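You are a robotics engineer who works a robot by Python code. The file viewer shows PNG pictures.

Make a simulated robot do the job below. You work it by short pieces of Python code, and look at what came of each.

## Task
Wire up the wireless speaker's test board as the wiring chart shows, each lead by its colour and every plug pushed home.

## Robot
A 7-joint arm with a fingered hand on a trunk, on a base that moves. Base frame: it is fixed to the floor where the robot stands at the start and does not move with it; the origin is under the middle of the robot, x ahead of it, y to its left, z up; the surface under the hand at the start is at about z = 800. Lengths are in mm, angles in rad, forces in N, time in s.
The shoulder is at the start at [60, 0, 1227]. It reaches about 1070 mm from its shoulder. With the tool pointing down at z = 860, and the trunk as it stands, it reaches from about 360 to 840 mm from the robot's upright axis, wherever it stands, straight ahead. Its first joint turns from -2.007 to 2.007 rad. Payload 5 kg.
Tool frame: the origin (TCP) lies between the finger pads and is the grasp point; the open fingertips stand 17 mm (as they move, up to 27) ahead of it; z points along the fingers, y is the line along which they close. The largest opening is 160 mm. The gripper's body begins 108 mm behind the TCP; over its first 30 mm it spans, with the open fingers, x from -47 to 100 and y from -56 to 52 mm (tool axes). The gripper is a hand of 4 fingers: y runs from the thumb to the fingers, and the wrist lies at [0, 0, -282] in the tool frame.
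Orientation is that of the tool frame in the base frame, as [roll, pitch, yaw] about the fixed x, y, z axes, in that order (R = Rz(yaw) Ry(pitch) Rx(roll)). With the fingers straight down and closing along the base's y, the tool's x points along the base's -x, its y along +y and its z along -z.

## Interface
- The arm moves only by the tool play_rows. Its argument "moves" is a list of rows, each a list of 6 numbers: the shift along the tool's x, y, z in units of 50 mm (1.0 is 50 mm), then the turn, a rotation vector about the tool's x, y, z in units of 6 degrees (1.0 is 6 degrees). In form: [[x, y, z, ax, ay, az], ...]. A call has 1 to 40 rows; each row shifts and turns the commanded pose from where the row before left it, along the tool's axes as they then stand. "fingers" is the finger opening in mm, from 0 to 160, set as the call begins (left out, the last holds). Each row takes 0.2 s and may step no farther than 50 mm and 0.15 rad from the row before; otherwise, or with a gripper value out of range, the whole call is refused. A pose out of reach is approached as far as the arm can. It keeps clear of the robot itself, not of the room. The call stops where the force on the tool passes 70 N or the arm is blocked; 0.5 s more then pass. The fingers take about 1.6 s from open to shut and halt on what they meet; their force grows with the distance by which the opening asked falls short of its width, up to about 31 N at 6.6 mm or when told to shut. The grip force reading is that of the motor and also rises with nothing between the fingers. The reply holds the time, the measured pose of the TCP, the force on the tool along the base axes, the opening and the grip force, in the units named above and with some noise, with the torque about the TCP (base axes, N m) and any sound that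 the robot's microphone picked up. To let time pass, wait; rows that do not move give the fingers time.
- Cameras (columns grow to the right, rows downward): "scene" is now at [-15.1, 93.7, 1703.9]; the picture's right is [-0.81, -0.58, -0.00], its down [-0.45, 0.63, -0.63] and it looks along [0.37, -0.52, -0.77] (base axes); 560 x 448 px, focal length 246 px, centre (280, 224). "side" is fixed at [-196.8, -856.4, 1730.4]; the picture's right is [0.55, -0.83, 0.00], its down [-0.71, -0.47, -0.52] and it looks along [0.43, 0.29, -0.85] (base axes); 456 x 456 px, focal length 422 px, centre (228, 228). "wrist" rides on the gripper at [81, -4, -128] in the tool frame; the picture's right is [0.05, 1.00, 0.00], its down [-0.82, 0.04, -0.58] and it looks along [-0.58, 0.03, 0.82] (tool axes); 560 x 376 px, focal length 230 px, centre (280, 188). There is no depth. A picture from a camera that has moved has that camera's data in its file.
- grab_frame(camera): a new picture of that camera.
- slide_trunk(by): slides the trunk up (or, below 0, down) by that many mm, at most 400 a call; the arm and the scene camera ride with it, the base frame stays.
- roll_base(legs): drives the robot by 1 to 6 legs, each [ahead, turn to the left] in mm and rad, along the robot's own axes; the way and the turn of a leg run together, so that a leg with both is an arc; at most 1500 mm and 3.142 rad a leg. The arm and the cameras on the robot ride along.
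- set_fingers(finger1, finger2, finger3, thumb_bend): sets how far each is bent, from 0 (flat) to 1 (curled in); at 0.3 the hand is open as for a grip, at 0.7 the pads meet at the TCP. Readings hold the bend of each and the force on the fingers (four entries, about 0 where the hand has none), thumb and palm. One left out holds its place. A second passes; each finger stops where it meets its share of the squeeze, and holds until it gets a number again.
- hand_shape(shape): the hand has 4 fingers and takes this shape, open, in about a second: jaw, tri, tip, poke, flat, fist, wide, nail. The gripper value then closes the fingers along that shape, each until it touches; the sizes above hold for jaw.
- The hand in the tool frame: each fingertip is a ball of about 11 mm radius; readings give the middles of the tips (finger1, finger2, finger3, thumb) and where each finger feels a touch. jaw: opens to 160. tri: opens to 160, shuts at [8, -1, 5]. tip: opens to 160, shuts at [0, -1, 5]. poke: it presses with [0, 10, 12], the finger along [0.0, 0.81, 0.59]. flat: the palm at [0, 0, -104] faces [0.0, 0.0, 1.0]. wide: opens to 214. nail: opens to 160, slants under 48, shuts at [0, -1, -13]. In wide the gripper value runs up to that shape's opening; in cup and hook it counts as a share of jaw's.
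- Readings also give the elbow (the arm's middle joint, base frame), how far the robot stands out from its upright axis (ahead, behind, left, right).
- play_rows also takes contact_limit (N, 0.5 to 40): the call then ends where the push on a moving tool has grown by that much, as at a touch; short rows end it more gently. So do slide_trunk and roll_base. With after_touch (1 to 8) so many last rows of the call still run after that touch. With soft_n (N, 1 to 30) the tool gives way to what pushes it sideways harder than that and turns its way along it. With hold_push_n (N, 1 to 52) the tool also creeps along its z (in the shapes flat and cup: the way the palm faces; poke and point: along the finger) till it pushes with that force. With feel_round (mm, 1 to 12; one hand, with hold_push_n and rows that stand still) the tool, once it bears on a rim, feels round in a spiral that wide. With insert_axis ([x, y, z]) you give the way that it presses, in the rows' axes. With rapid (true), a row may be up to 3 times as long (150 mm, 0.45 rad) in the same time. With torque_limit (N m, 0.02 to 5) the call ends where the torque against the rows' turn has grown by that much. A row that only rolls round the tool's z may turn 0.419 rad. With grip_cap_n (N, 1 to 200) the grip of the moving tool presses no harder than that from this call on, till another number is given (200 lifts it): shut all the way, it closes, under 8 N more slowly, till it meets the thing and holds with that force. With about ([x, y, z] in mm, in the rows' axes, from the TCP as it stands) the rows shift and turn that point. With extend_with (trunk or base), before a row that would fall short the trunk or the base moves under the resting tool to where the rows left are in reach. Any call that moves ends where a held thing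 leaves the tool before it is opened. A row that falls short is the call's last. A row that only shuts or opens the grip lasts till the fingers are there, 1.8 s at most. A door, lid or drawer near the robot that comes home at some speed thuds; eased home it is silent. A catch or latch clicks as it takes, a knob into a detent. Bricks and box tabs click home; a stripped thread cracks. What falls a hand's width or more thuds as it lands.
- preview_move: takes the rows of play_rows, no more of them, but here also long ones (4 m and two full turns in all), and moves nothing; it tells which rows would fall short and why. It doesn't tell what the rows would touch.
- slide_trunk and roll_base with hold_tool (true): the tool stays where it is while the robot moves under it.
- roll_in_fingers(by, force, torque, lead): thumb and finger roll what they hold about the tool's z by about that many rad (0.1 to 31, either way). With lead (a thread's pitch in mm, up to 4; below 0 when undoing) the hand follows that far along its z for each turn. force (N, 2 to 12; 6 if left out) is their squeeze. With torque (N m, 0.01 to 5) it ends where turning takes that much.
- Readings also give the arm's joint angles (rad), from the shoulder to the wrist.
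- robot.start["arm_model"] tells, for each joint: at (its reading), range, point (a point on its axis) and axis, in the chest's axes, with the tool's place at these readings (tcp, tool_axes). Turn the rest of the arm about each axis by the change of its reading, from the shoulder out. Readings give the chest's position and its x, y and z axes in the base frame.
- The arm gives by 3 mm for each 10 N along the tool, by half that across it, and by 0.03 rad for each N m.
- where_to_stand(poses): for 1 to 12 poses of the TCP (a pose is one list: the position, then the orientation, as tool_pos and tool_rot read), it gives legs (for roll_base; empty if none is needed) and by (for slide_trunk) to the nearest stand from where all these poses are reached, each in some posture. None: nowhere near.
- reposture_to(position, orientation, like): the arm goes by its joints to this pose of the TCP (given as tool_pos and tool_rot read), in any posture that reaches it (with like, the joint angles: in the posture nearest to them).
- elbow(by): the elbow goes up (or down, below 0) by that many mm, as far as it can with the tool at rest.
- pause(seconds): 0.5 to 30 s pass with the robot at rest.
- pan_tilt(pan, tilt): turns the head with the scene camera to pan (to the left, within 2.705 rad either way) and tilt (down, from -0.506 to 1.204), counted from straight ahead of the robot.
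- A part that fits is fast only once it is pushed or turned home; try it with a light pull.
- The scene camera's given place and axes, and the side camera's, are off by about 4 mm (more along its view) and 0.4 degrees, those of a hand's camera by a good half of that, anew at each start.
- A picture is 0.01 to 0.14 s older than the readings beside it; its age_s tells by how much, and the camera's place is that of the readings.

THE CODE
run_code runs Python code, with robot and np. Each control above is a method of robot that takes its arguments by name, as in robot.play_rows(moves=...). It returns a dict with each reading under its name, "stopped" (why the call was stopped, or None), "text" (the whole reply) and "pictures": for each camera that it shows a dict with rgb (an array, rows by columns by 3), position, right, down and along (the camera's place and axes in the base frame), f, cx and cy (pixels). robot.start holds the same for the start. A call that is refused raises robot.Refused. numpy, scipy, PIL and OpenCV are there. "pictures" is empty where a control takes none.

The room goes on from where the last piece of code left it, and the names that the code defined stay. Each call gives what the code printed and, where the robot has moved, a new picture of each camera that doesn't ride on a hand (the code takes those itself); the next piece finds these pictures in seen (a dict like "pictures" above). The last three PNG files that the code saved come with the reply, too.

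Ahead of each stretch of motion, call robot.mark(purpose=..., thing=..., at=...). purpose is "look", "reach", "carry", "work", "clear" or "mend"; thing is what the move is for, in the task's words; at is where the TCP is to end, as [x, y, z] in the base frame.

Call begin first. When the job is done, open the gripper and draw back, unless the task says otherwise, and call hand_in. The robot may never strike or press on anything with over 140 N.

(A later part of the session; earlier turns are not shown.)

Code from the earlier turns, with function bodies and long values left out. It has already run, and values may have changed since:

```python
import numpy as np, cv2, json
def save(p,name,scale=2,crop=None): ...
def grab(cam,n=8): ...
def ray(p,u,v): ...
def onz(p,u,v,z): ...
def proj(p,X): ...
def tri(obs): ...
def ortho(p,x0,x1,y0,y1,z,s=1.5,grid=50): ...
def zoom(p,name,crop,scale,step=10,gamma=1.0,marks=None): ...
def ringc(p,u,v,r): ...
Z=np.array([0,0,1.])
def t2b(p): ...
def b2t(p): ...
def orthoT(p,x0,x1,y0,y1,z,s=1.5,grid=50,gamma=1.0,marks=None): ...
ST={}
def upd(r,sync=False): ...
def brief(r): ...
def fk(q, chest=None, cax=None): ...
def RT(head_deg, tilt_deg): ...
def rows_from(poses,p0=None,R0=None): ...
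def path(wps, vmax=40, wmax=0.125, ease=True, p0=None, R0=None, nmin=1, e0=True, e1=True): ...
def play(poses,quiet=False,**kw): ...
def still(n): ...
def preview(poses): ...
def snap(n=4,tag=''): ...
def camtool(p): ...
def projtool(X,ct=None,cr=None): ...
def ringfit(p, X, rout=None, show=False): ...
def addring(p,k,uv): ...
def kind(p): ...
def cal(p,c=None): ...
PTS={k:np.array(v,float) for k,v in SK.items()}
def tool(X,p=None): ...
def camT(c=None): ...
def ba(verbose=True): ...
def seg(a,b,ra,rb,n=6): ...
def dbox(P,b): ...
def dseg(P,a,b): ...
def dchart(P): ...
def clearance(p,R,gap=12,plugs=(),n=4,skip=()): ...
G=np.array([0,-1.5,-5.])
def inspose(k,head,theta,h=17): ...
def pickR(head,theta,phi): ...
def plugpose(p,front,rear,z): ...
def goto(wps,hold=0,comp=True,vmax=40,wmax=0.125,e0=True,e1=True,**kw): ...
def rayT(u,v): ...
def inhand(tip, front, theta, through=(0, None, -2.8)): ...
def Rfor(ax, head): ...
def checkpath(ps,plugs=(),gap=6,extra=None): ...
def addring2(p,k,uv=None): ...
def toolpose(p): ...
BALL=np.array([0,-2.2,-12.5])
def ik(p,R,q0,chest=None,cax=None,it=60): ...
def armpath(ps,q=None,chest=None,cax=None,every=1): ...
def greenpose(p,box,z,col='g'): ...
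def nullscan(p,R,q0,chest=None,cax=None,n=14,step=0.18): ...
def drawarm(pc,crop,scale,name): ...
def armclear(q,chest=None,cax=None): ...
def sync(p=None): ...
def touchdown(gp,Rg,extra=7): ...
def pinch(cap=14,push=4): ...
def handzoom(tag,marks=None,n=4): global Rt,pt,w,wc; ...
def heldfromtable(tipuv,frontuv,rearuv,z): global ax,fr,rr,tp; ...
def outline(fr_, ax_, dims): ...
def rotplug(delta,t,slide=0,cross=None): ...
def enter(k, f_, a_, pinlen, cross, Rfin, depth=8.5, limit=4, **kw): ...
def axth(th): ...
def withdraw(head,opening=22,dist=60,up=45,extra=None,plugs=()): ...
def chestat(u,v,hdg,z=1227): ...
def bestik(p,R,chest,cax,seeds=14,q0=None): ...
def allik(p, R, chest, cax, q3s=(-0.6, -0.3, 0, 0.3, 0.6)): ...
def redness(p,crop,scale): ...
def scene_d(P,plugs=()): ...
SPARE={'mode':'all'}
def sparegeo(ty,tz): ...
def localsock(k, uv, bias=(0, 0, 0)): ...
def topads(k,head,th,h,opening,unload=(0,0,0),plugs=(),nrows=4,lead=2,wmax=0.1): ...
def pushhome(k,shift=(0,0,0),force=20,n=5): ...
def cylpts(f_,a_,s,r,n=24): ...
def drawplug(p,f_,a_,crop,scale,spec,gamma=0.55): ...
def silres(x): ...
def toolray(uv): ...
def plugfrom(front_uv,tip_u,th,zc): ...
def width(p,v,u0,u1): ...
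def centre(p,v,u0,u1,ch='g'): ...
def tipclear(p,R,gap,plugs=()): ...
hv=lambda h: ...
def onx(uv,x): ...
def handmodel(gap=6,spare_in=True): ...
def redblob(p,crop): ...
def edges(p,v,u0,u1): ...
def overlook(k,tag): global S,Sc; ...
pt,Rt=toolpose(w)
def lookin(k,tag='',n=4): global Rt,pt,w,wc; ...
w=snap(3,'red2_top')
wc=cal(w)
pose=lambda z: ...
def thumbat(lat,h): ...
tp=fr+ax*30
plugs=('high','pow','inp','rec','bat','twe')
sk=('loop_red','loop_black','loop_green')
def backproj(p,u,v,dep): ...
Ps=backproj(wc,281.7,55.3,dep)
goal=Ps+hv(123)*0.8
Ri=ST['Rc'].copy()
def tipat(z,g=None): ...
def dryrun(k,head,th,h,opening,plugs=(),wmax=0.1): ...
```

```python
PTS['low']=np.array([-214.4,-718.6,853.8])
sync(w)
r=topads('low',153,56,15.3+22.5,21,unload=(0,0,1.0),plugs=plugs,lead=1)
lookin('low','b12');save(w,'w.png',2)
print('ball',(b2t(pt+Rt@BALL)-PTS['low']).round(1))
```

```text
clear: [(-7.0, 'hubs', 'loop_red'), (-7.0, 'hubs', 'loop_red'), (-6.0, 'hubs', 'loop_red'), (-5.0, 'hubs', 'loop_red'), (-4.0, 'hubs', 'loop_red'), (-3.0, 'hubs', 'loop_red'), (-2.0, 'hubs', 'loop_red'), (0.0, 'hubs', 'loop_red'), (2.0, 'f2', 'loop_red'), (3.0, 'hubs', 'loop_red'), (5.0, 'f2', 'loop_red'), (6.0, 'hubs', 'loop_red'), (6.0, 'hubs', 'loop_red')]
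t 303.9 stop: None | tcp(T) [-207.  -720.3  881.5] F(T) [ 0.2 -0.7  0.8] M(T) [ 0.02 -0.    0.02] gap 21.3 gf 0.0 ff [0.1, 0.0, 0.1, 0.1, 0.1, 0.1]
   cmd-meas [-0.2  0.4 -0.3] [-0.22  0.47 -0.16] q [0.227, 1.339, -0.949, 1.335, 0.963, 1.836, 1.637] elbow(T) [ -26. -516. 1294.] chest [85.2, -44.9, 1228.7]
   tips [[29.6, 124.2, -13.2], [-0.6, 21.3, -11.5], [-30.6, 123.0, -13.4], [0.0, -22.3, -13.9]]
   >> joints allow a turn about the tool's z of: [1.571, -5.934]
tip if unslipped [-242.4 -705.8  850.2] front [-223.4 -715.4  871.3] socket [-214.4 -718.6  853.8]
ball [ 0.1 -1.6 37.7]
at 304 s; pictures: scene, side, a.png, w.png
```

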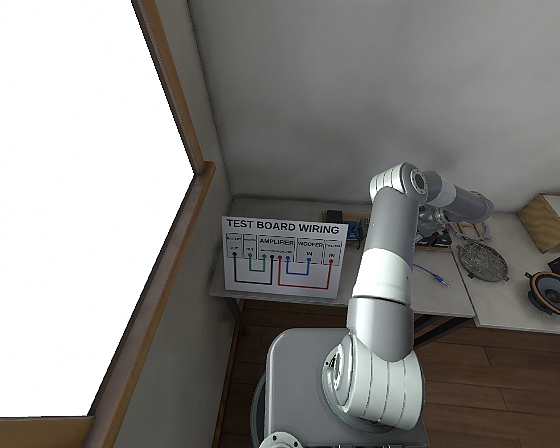

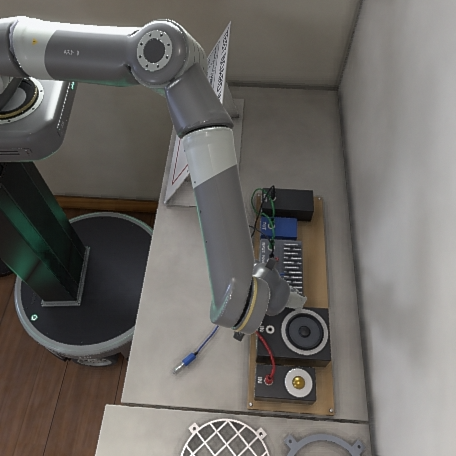

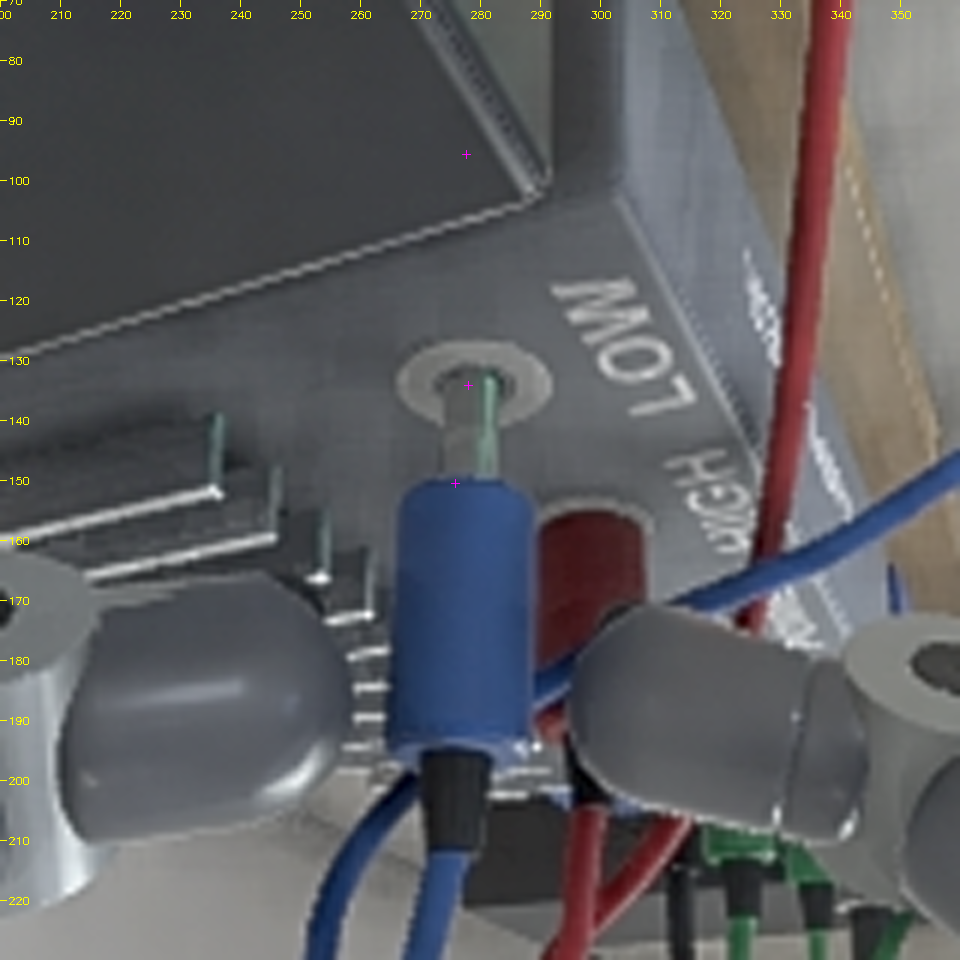

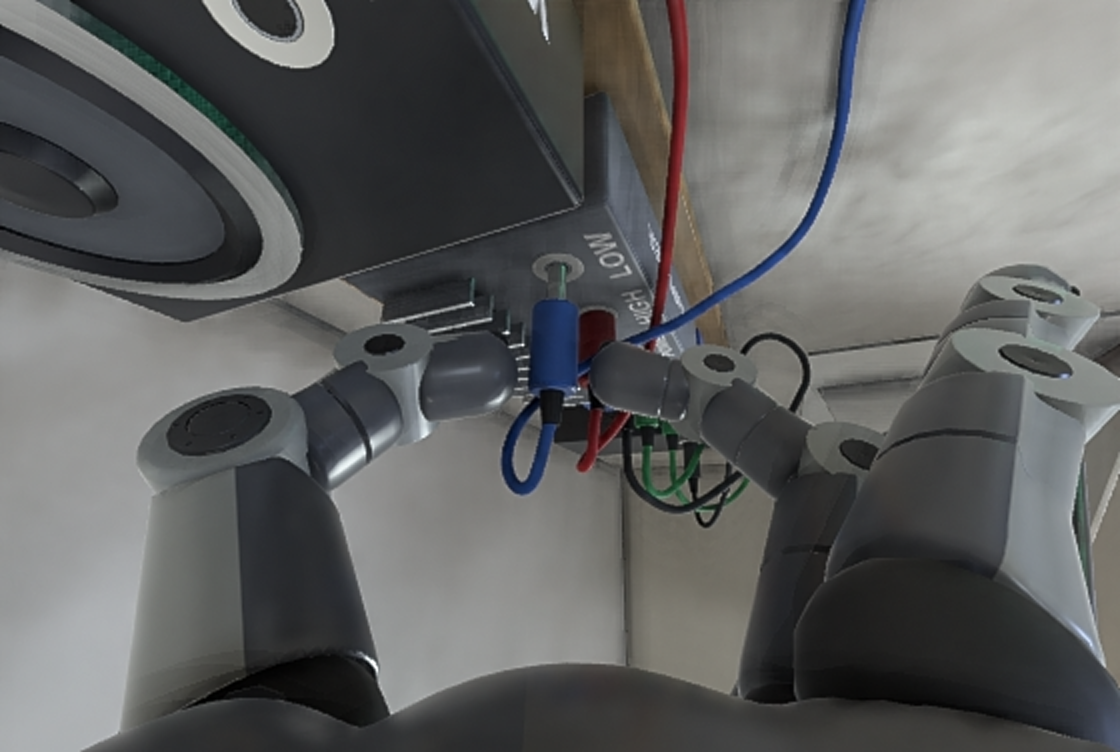

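```python
sync(w)
r=pushhome('low',(0,0.6,0),n=9)
save(w,'w.png',2)
```

```text
t 305.2 stop: None | tcp(T) [-206.4 -718.5  879.9] F(T) [1.  1.7 0.2] M(T) [ 0.09 -0.05 -0.01] gap 9.6 gf 32.0 ff [0.0, 24.7, 0.0, 0.1, 23.2, 0.1]
   cmd-meas [-0.5 -2.3  1.3] [-0.04  0.2  -0.14] q [0.227, 1.339, -0.948, 1.339, 0.963, 1.836, 1.635] elbow(T) [ -26. -516. 1294.] chest [85.3, -44.8, 1228.7]
   tips [[29.9, 109.8, -4.0], [-0.5, 13.9, -12.7], [-29.6, 110.9, -2.5], [0.1, -17.0, -15.0]]
   >> touch: [-, [1.9, 6.8, -10.9], -, [-0.2, -8.4, -14.1]]
   >> joints allow a turn about the tool's z of: [1.571, -5.934]
t 307.2 stop: None | tcp(T) [-206.7 -719.4  863.3] F(T) [ 3.2  3.8 14.5] M(T) [ 0.21  0.02 -0.01] gap 10.0 gf 30.9 ff [0.0, 31.7, 0.1, 0.1, 26.8, 0.0]
   cmd-meas [0. 0. 0.] [ 0.05 -0.04  0.11] q [0.236, 1.368, -0.937, 1.318, 0.991, 1.817, 1.641] elbow(T) [ -30. -513. 1283.] chest [85.2, -44.0, 1228.3]
   tips [[30.5, 94.9, 5.2], [-0.5, 13.9, -12.7], [-29.9, 94.6, 4.9], [0.1, -17.0, -15.0]]
   >> mean force: [0.59, 3.19, 9.41]
   >> touch: [-, [4.2, 6.9, -9.1], -, [0.3, -8.6, -12.6]]
   >> joints allow a turn about the tool's z of: [1.571, -5.934]
   >> heard: snap
tip if unslipped [-242.7 -704.7  832.1] front [-223.6 -714.3  853.2] socket [-214.4 -718.6  853.8]
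ball [-214.5 -719.   873.4]
at 307 s; pictures: scene, side, a.png, w.png
```

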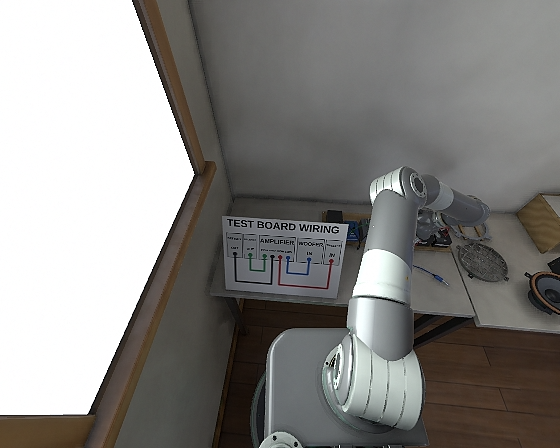

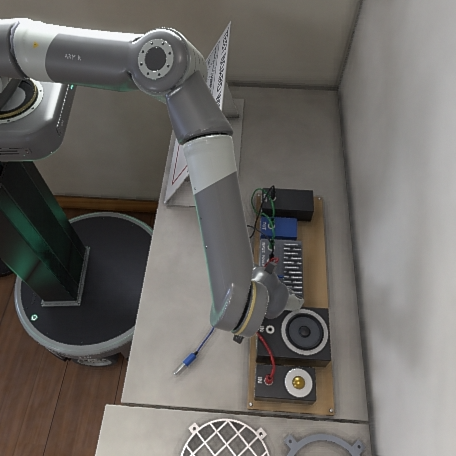

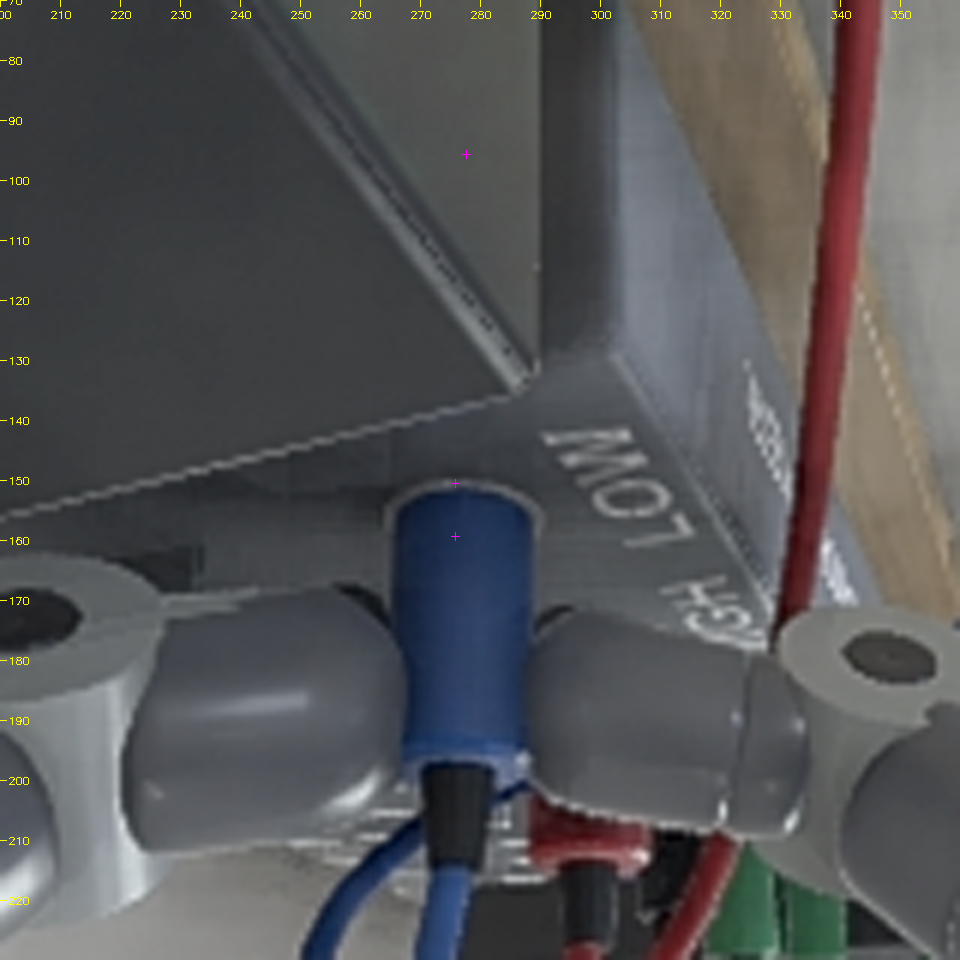

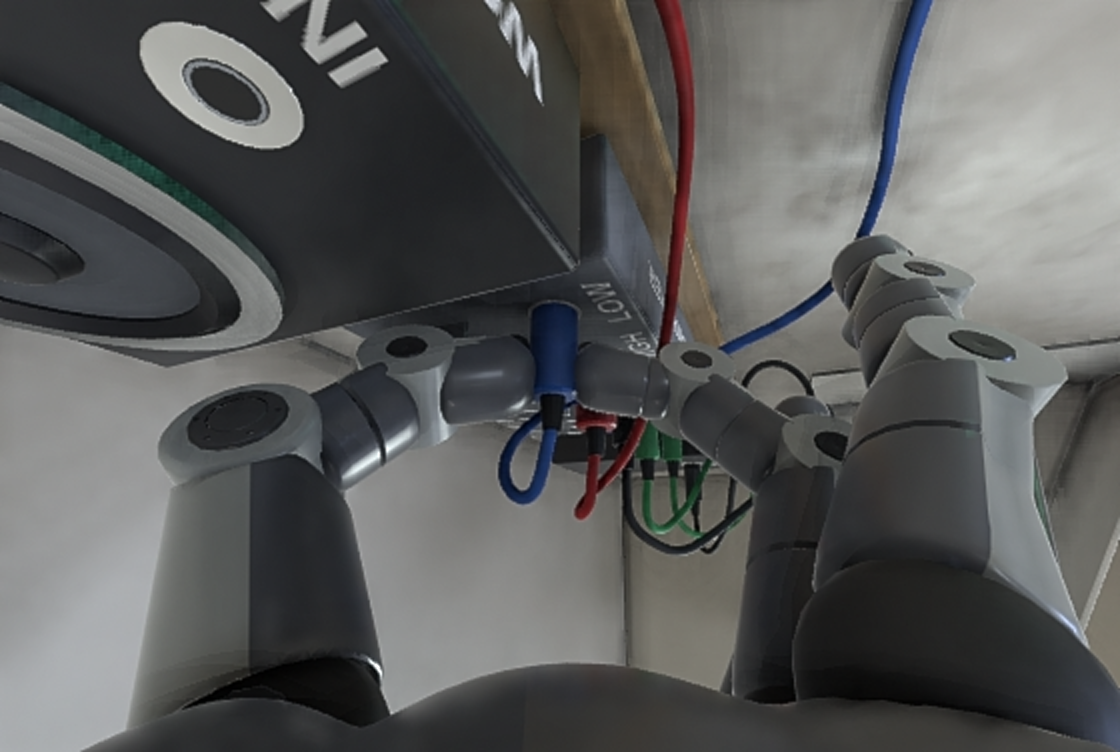

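```python
S=grab('side',8);Sc=cal(S)
zoom(S,'s.png',(160,330,220,390),14,gamma=0.8)
C=grab('scene',8);Cc=cal(C);zoom(C,'c.png',(405,255,465,300),14,gamma=0.8)
```

```text
at 307 s; pictures: s.png, c.png
```

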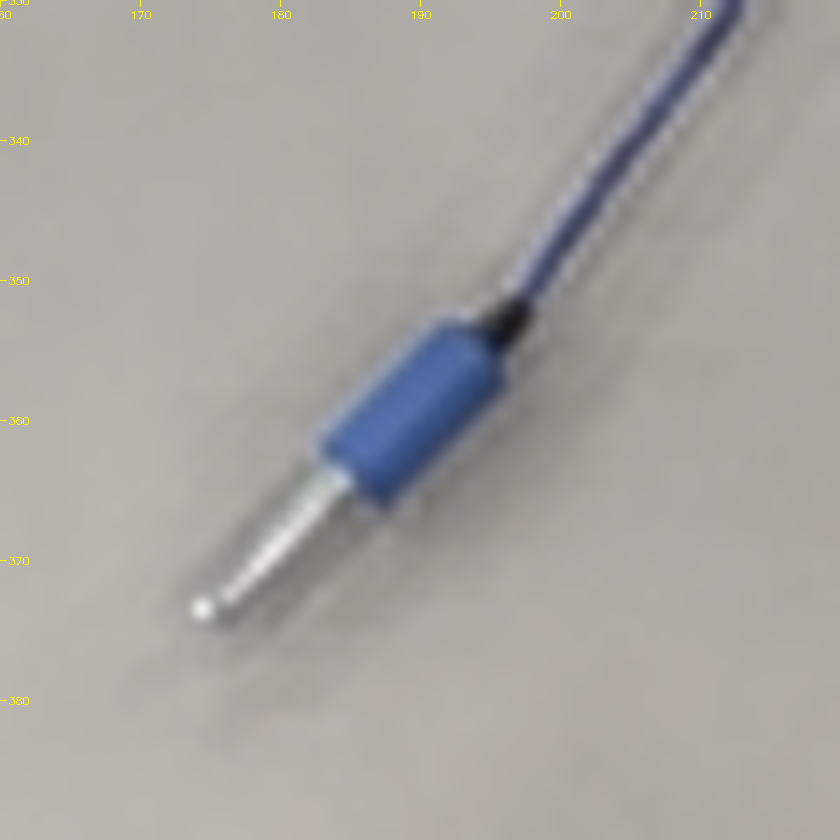

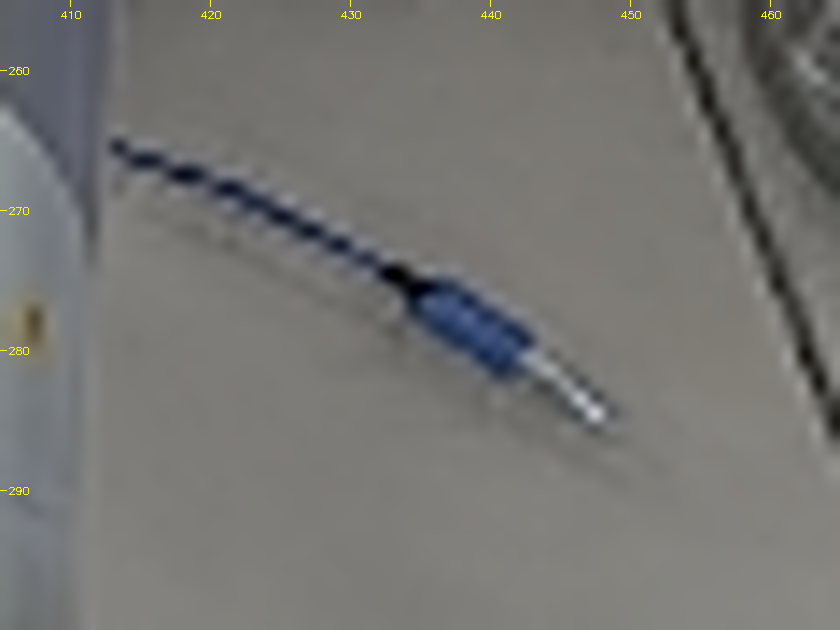

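```python
a,d,L,hd=plugpose(Sc,(184.7,364.0),(194.3,354.6),806.9);print(b2t(a).round(1),L,hd)
t_=onz(Sc,174.2,374,806.9);rr_=onz(Sc,194.3,354.6,806.9);d=(t_-rr_)/np.linalg.norm(t_-rr_);hd=np.degrees(np.arctan2(*b2t(d)[[1,0]]));print(hd)
a_,d_,L_,h_=plugpose(Cc,(442,280.5),(435,275.8),806.9);print(b2t(a_).round(1),L_,h_)
gp=a-d*21;Rg=pickR(hd,13,3.5);tgt=gp-Rg@G
sync();p0,R0=ST['pc'].copy(),ST['Rc'].copy();ST['pc']=p0-Z*1.5
bk=-R0[:,2]
first=[(p0+Z*0.5,R0),(p0+Z*1.5,R0),(p0+Z*3+bk*4,R0),(p0+Z*5+bk*16,R0)]
wps=[(p0+Z*15+bk*70,R0),(t2b([-305,-630,965]),pickR(146,-12,2)),(tgt+Z*75+hv(hd)*4,pickR(hd,9,3.5)),(tgt+Z*32,Rg)]
rest=path(wps,vmax=30,wmax=0.11,p0=first[-1][0],R0=R0,e0=False)
ps=first+rest
plugs=('high','pow','inp','rec','bat','twe','low')
print(len(ps));armpath(ps,every=2);checkpath(ps,plugs,21)
print(clearance(tgt,Rg,21,plugs,5))
```

```text
[-377.3 -542.5  806.9] 28.02782019245426 139.39500361342422
138.96544227426006
[-381.1 -544.2  806.9] 27.97479221790313 140.119612119497
18
arm: [(97, 'loop_red', np.float64(0.0)), (102, 'loop_red', np.float64(0.0)), (132, 'loop_red', np.float64(0.0)), (177, 'loop_red', np.float64(0.0)), (217, 'loop_red', np.float64(0.0)), (211, 'chart', np.float64(0.0)), (176, 'chart', np.float64(0.0)), (131, 'chart', np.float64(0.0)), (84, 'chart', np.float64(0.0))] 
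 q end [ 0.02  1.6  -1.32  1.53  0.96  1.44  2.04] elbow [  49. -528. 1208.] wrist [-324. -608. 1108.]
clear: [(-4.0, 'hubs', 'loop_red'), (-3.0, 'hubs', 'loop_red'), (0.0, 'f2', 'loop_red'), (9.0, 'tips', 'p_low'), (15.0, 'tips', 'p_low'), (35.0, 'tips', 'p_low'), (60.0, 'tips', 'p_low'), (59.0, 'hubs', 'loop_red'), (62.0, 'hubs', 'loop_red'), (68.0, 'hubs', 'loop_red'), (73.0, 'hubs', 'loop_red'), (75.0, 'hubs', 'loop_red'), (81.0, 'hubs', 'loop_red'), (87.0, 'thumb', 'loop_red'), (89.0, 'thumb', 'loop_red'), (64.0, 'tips', 'table'), (44.0, 'tips', 'table'), (34.0, 'tips', 'table')]
[(2.0, 'tips', 'table'), (6.0, 'spare', 'table'), (8.0, 'hubs', 'table'), (10.0, 'thumb', 'table'), (13.0, 'f2', 'table')]
at 307 s; pictures: none, as the robot has not moved
```

```python
armpath(ps+[(tgt+Z*15,Rg),(tgt,Rg)],every=19)
robot.mark(purpose='clear',thing='blue plug in LOW',at=[float(x) for x in wps[0][0]])
robot.mark(purpose='reach',thing='second blue plug',at=[float(x) for x in tgt]) if False else None
r=play(ps[:7],fingers=21,quiet=True) if False else None
```

```text
arm: [(97, 'loop_red', np.float64(0.0)), (56, 'chart', np.float64(0.0))] 
 q end [ 0.03  1.65 -1.29  1.5   1.01  1.4   2.07] elbow [  46. -526. 1188.] wrist [-324. -608. 1076.]
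at 307 s; pictures: none, as the robot has not moved
```

```python
robot.mark(purpose='clear',thing='blue plug in LOW',at=[float(x) for x in ps[5][0]])
r=play(ps[:6],fingers=21)
robot.mark(purpose='reach',thing='second blue plug',at=[float(x) for x in tgt])
ps2=path(wps[1:],vmax=30,wmax=0.11)
checkpath(ps2,plugs,21)
r=play(ps2)
handzoom('b13',n=4);save(w,'w.png',2)
S=grab('side',3);save(S,'s.png',2)
```

```text
t 309.0 stop: None | tcp(T) [-238.3 -704.6  925.6] F(T) [0.3 0.6 0. ] M(T) [-0.    0.01 -0.01] gap 20.7 gf 0.1 ff [0.0, 0.0, 0.0, 0.0, 0.0, 0.0]
   cmd-meas [ 0.1 -0.5  5.7] [-0.19 -0.08 -0.19] q [0.291, 1.264, -0.948, 1.319, 0.843, 1.902, 1.606] elbow(T) [ -49. -502. 1323.] chest [85.1, -44.8, 1227.6]
   tips [[30.1, 120.5, -11.7], [0.0, 19.5, -12.4], [-30.0, 124.5, -15.0], [0.3, -22.6, -14.0]]
   >> joints allow a turn about the tool's z of: [1.92, -5.76]
clear: [(44.0, 'tips', 'p_low'), (62.0, 'hubs', 'loop_red'), (62.0, 'hubs', 'loop_red'), (65.0, 'hubs', 'loop_red'), (72.0, 'hubs', 'loop_red'), (75.0, 'hubs', 'loop_red'), (79.0, 'hubs', 'loop_red'), (87.0, 'thumb', 'loop_red'), (89.0, 'thumb', 'loop_red'), (66.0, 'tips', 'table'), (45.0, 'tips', 'table'), (34.0, 'tips', 'table')]
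t 311.9 stop: None | tcp(T) [-363.7 -554.6  829.6] F(T) [0.5 0.4 0.4] M(T) [ 0.01 -0.    0.02] gap 20.8 gf 0.1 ff [0.1, 0.1, 0.1, 0.0, 0.1, 0.0]
   cmd-meas [2.5 0.4 4.5] [-0.27 -0.41 -0.05] q [0.017, 1.599, -1.307, 1.529, 0.955, 1.415, 2.056] elbow(T) [  47. -529. 1206.] chest [84.8, -45.8, 1226.2]
   tips [[30.2, 123.3, -13.1], [0.0, 19.5, -12.4], [-30.4, 121.7, -12.7], [0.3, -22.6, -14.0]]
   >> joints allow a turn about the tool's z of: [1.047, -6.283]
at 312 s; pictures: scene, side, a.png, w.png, s.png
```

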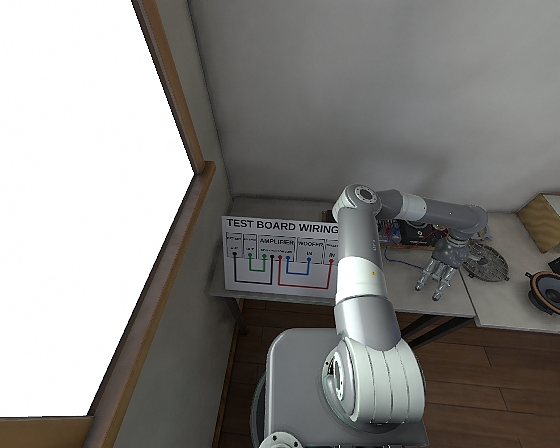

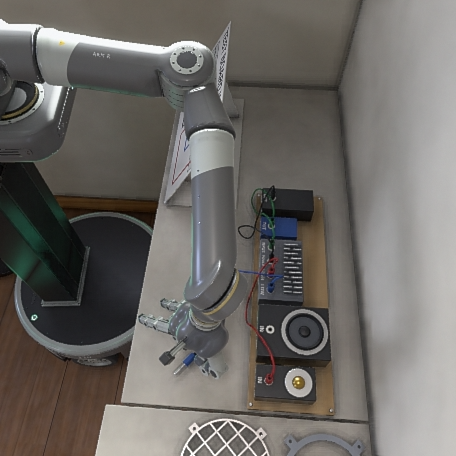

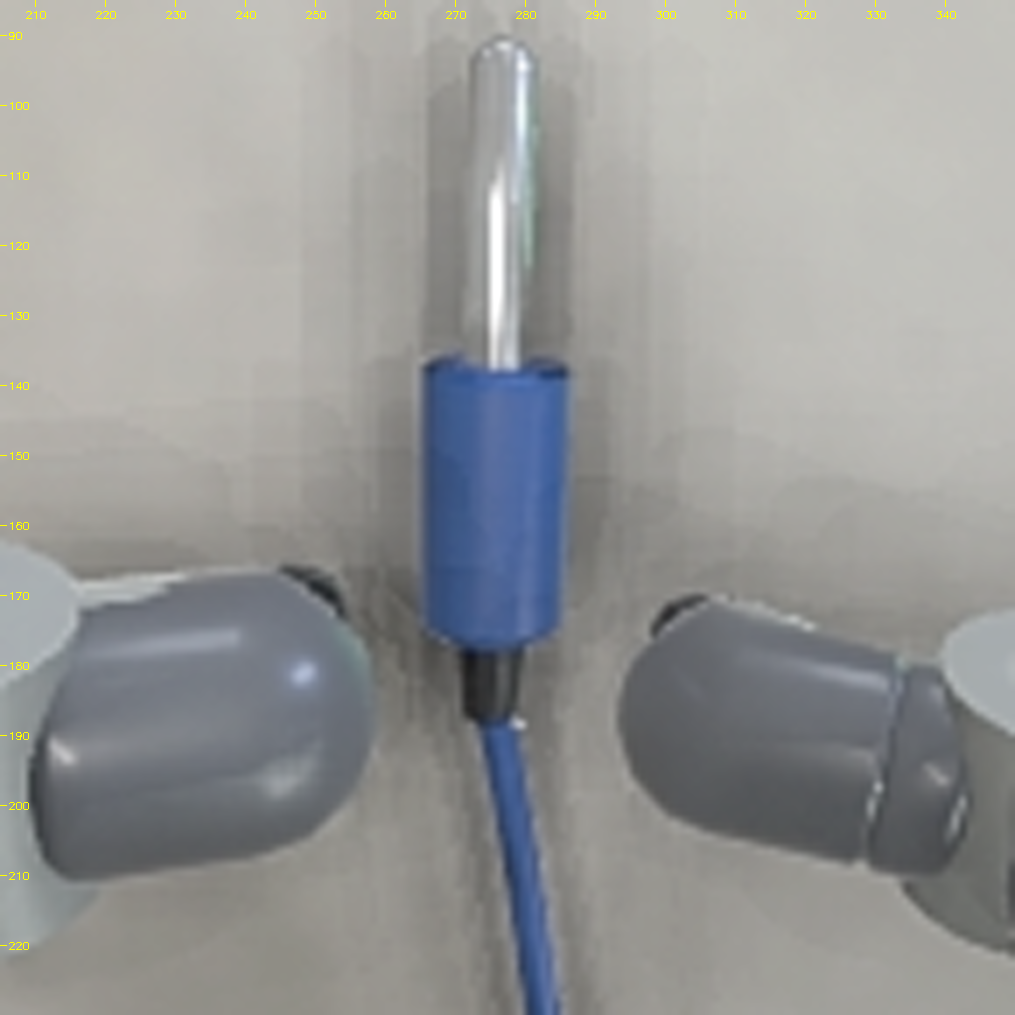

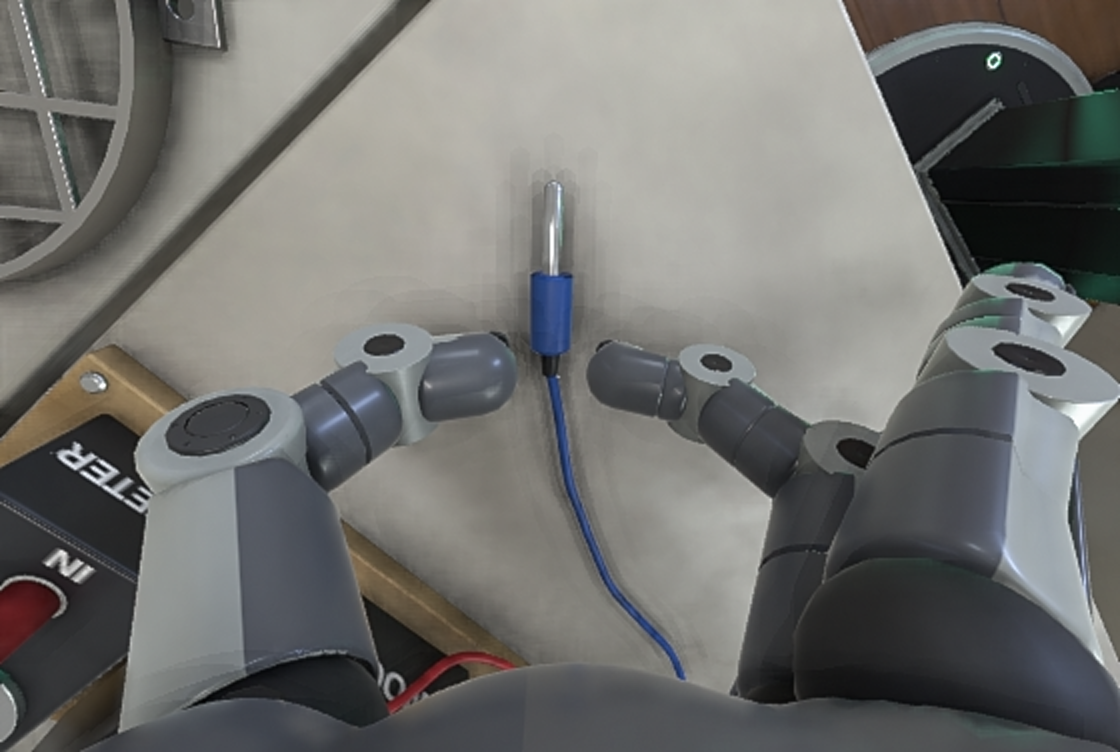

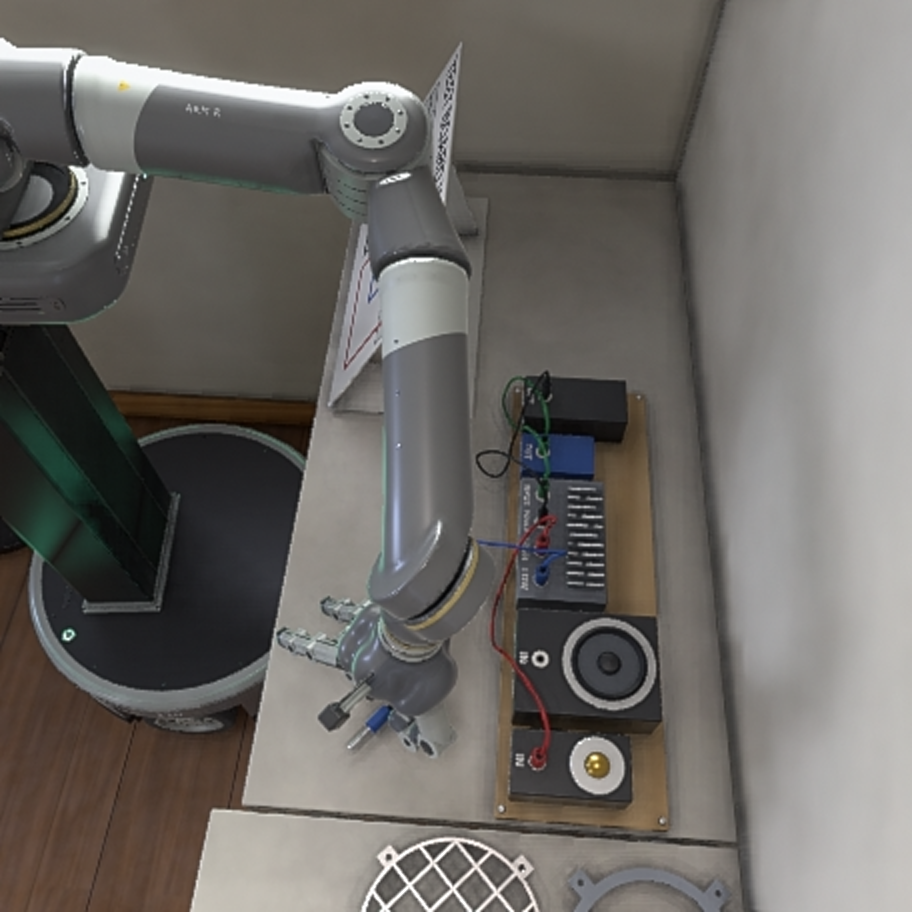

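```python
a,d_,L,h_=plugpose(wc,(276.1,137.2),(275.0,175.8),806.9)
t_=onz(wc,276.9,90.7,806.9);rr_=onz(wc,275.0,175.8,806.9);d=(t_-rr_)/np.linalg.norm(t_-rr_);hd=np.degrees(np.arctan2(*b2t(d)[[1,0]]))
print(b2t(a).round(1),L,h_,hd,np.linalg.norm(t_-a))
gp=a-d*21;Rg=pickR(hd,13,3.5)
sync(w)
r=touchdown(gp,Rg)
handzoom('b14',n=3)
print(armclear(r['joint angles']))
```

```text
[-380.1 -542.5  806.9] 28.213504615393788 139.66870221621122 140.00427233683936 29.669083790786942
t 314.6 stop: stopped in row 9: the force on the tool changed by as much as was asked; the commanded pose now lies on the row's line, as far along as the tool got | tcp(T) [-364.6 -551.2  801.8] F(T) [ 0.2 -0.6  2.8] M(T) [-0.04  0.01  0.07] gap 20.7 gf 0.0 ff [0.0, 0.0, 0.0, 0.0, 2.8, 0.0]
   cmd-meas [0. 0. 0.] [ 0.33  0.13 -0.53] q [0.031, 1.653, -1.286, 1.51, 1.03, 1.388, 2.03] elbow(T) [  44. -526. 1188.] chest [86.2, -44.9, 1232.3]
   tips [[30.2, 123.3, -13.1], [0.0, 19.5, -12.4], [-30.4, 121.7, -12.7], [0.3, -22.6, -14.0]]
   >> touch: [-, -, -, [-6.9, -22.2, -2.2]]
   >> joints allow a turn about the tool's z of: [1.047, -6.283]
   >> stopped in row 9: the force on the tool changed by as much as was asked; the commanded pose now lies on the row's line, as far along as the tool got
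grip point [-364.8 -553.3  806.6]
([(57, 'chart'), (107, 'loop_red')], array([  44., -527., 1190.]), array([-326., -604., 1075.]))
at 315 s; pictures: scene, side, a.png
```

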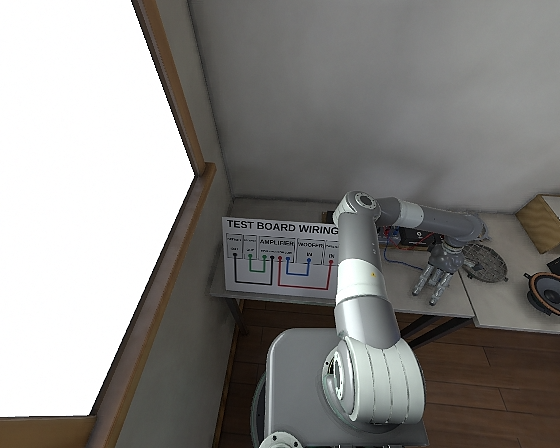

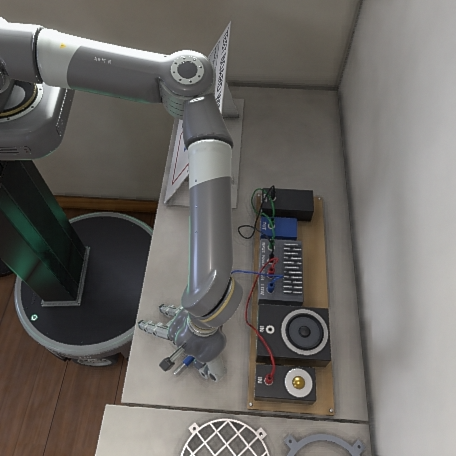

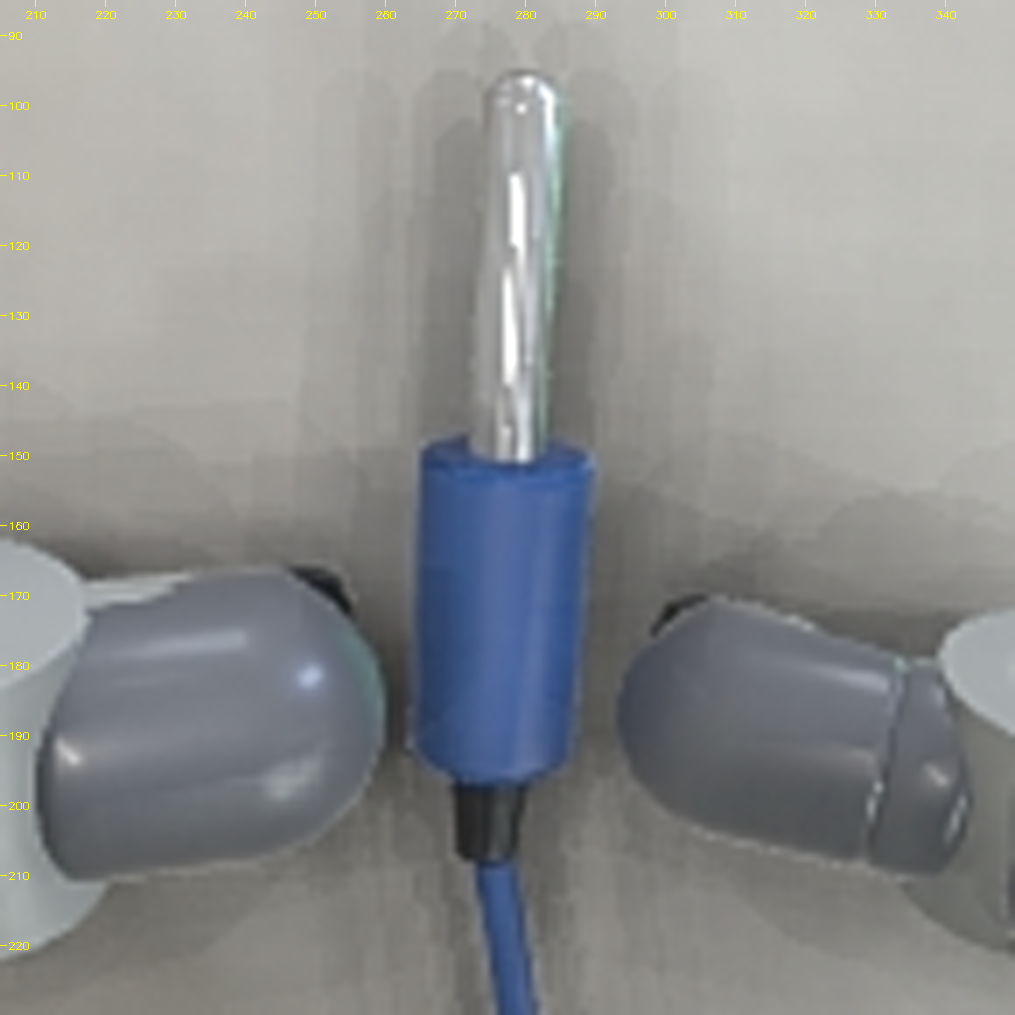

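```python
r=pinch(11,5)
robot.mark(purpose='carry',thing='second blue plug',at=[float(x) for x in t2b(PTS['woo']+[0,0,70])])
if 5<r['finger_gap']<11:
    p0,R0=ST['pc'].copy(),ST['Rc'].copy()
    r=play([(p0+Z*k,R0) for k in (4,11,22,36)])
handzoom('b15',n=4);save(w,'w.png',2)
S=grab('side',3);save(S,'s.png',2)
```

```text
t 316.9 stop: None | tcp(T) [-362.8 -550.5  800.9] F(T) [ 1.1 -0.4  5.4] M(T) [ 0.3  -0.42 -0.02] gap 7.4 gf 11.6 ff [0.2, 8.3, 4.4, 0.0, 9.9, 0.0]
   cmd-meas [0. 0. 0.] [-0.29  0.79 -0.5 ] q [0.04, 1.653, -1.285, 1.496, 1.009, 1.403, 2.033] elbow(T) [  44. -527. 1188.] chest [86.3, -44.7, 1232.3]
   tips [[30.2, 96.8, 3.7], [-0.5, 12.3, -12.5], [-30.5, 115.2, -6.9], [-0.4, -17.0, -14.8]]
   >> mean force: [1.09, 0.58, 6.2]
   >> touch: [-, [-0.2, 5.2, -9.8], [-31.8, 114.3, 2.6], [-1.2, -9.6, -10.3]]
   >> joints allow a turn about the tool's z of: [1.047, -6.283]
t 318.3 stop: None | tcp(T) [-364.6 -551.   834.6] F(T) [-0.2  0.1 -0.5] M(T) [-0.03 -0.03 -0.02] gap 7.3 gf 10.5 ff [0.0, 8.2, 0.0, 0.0, 8.4, 0.0]
   cmd-meas [1.9 0.4 2.3] [ 0.27  0.33 -0.49] q [0.023, 1.593, -1.306, 1.541, 0.967, 1.421, 2.007] elbow(T) [  46. -529. 1210.] chest [86.1, -45.2, 1232.2]
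   tips [[30.2, 95.4, 4.2], [-0.5, 12.3, -12.5], [-29.4, 108.2, -1.5], [-0.4, -17.0, -14.8]]
   >> touch: [-, [-0.9, 4.9, -9.4], -, [0.1, -8.1, -11.0]]
   >> joints allow a turn about the tool's z of: [1.047, -6.283]
at 318 s; pictures: scene, side, a.png, w.png, s.png
```

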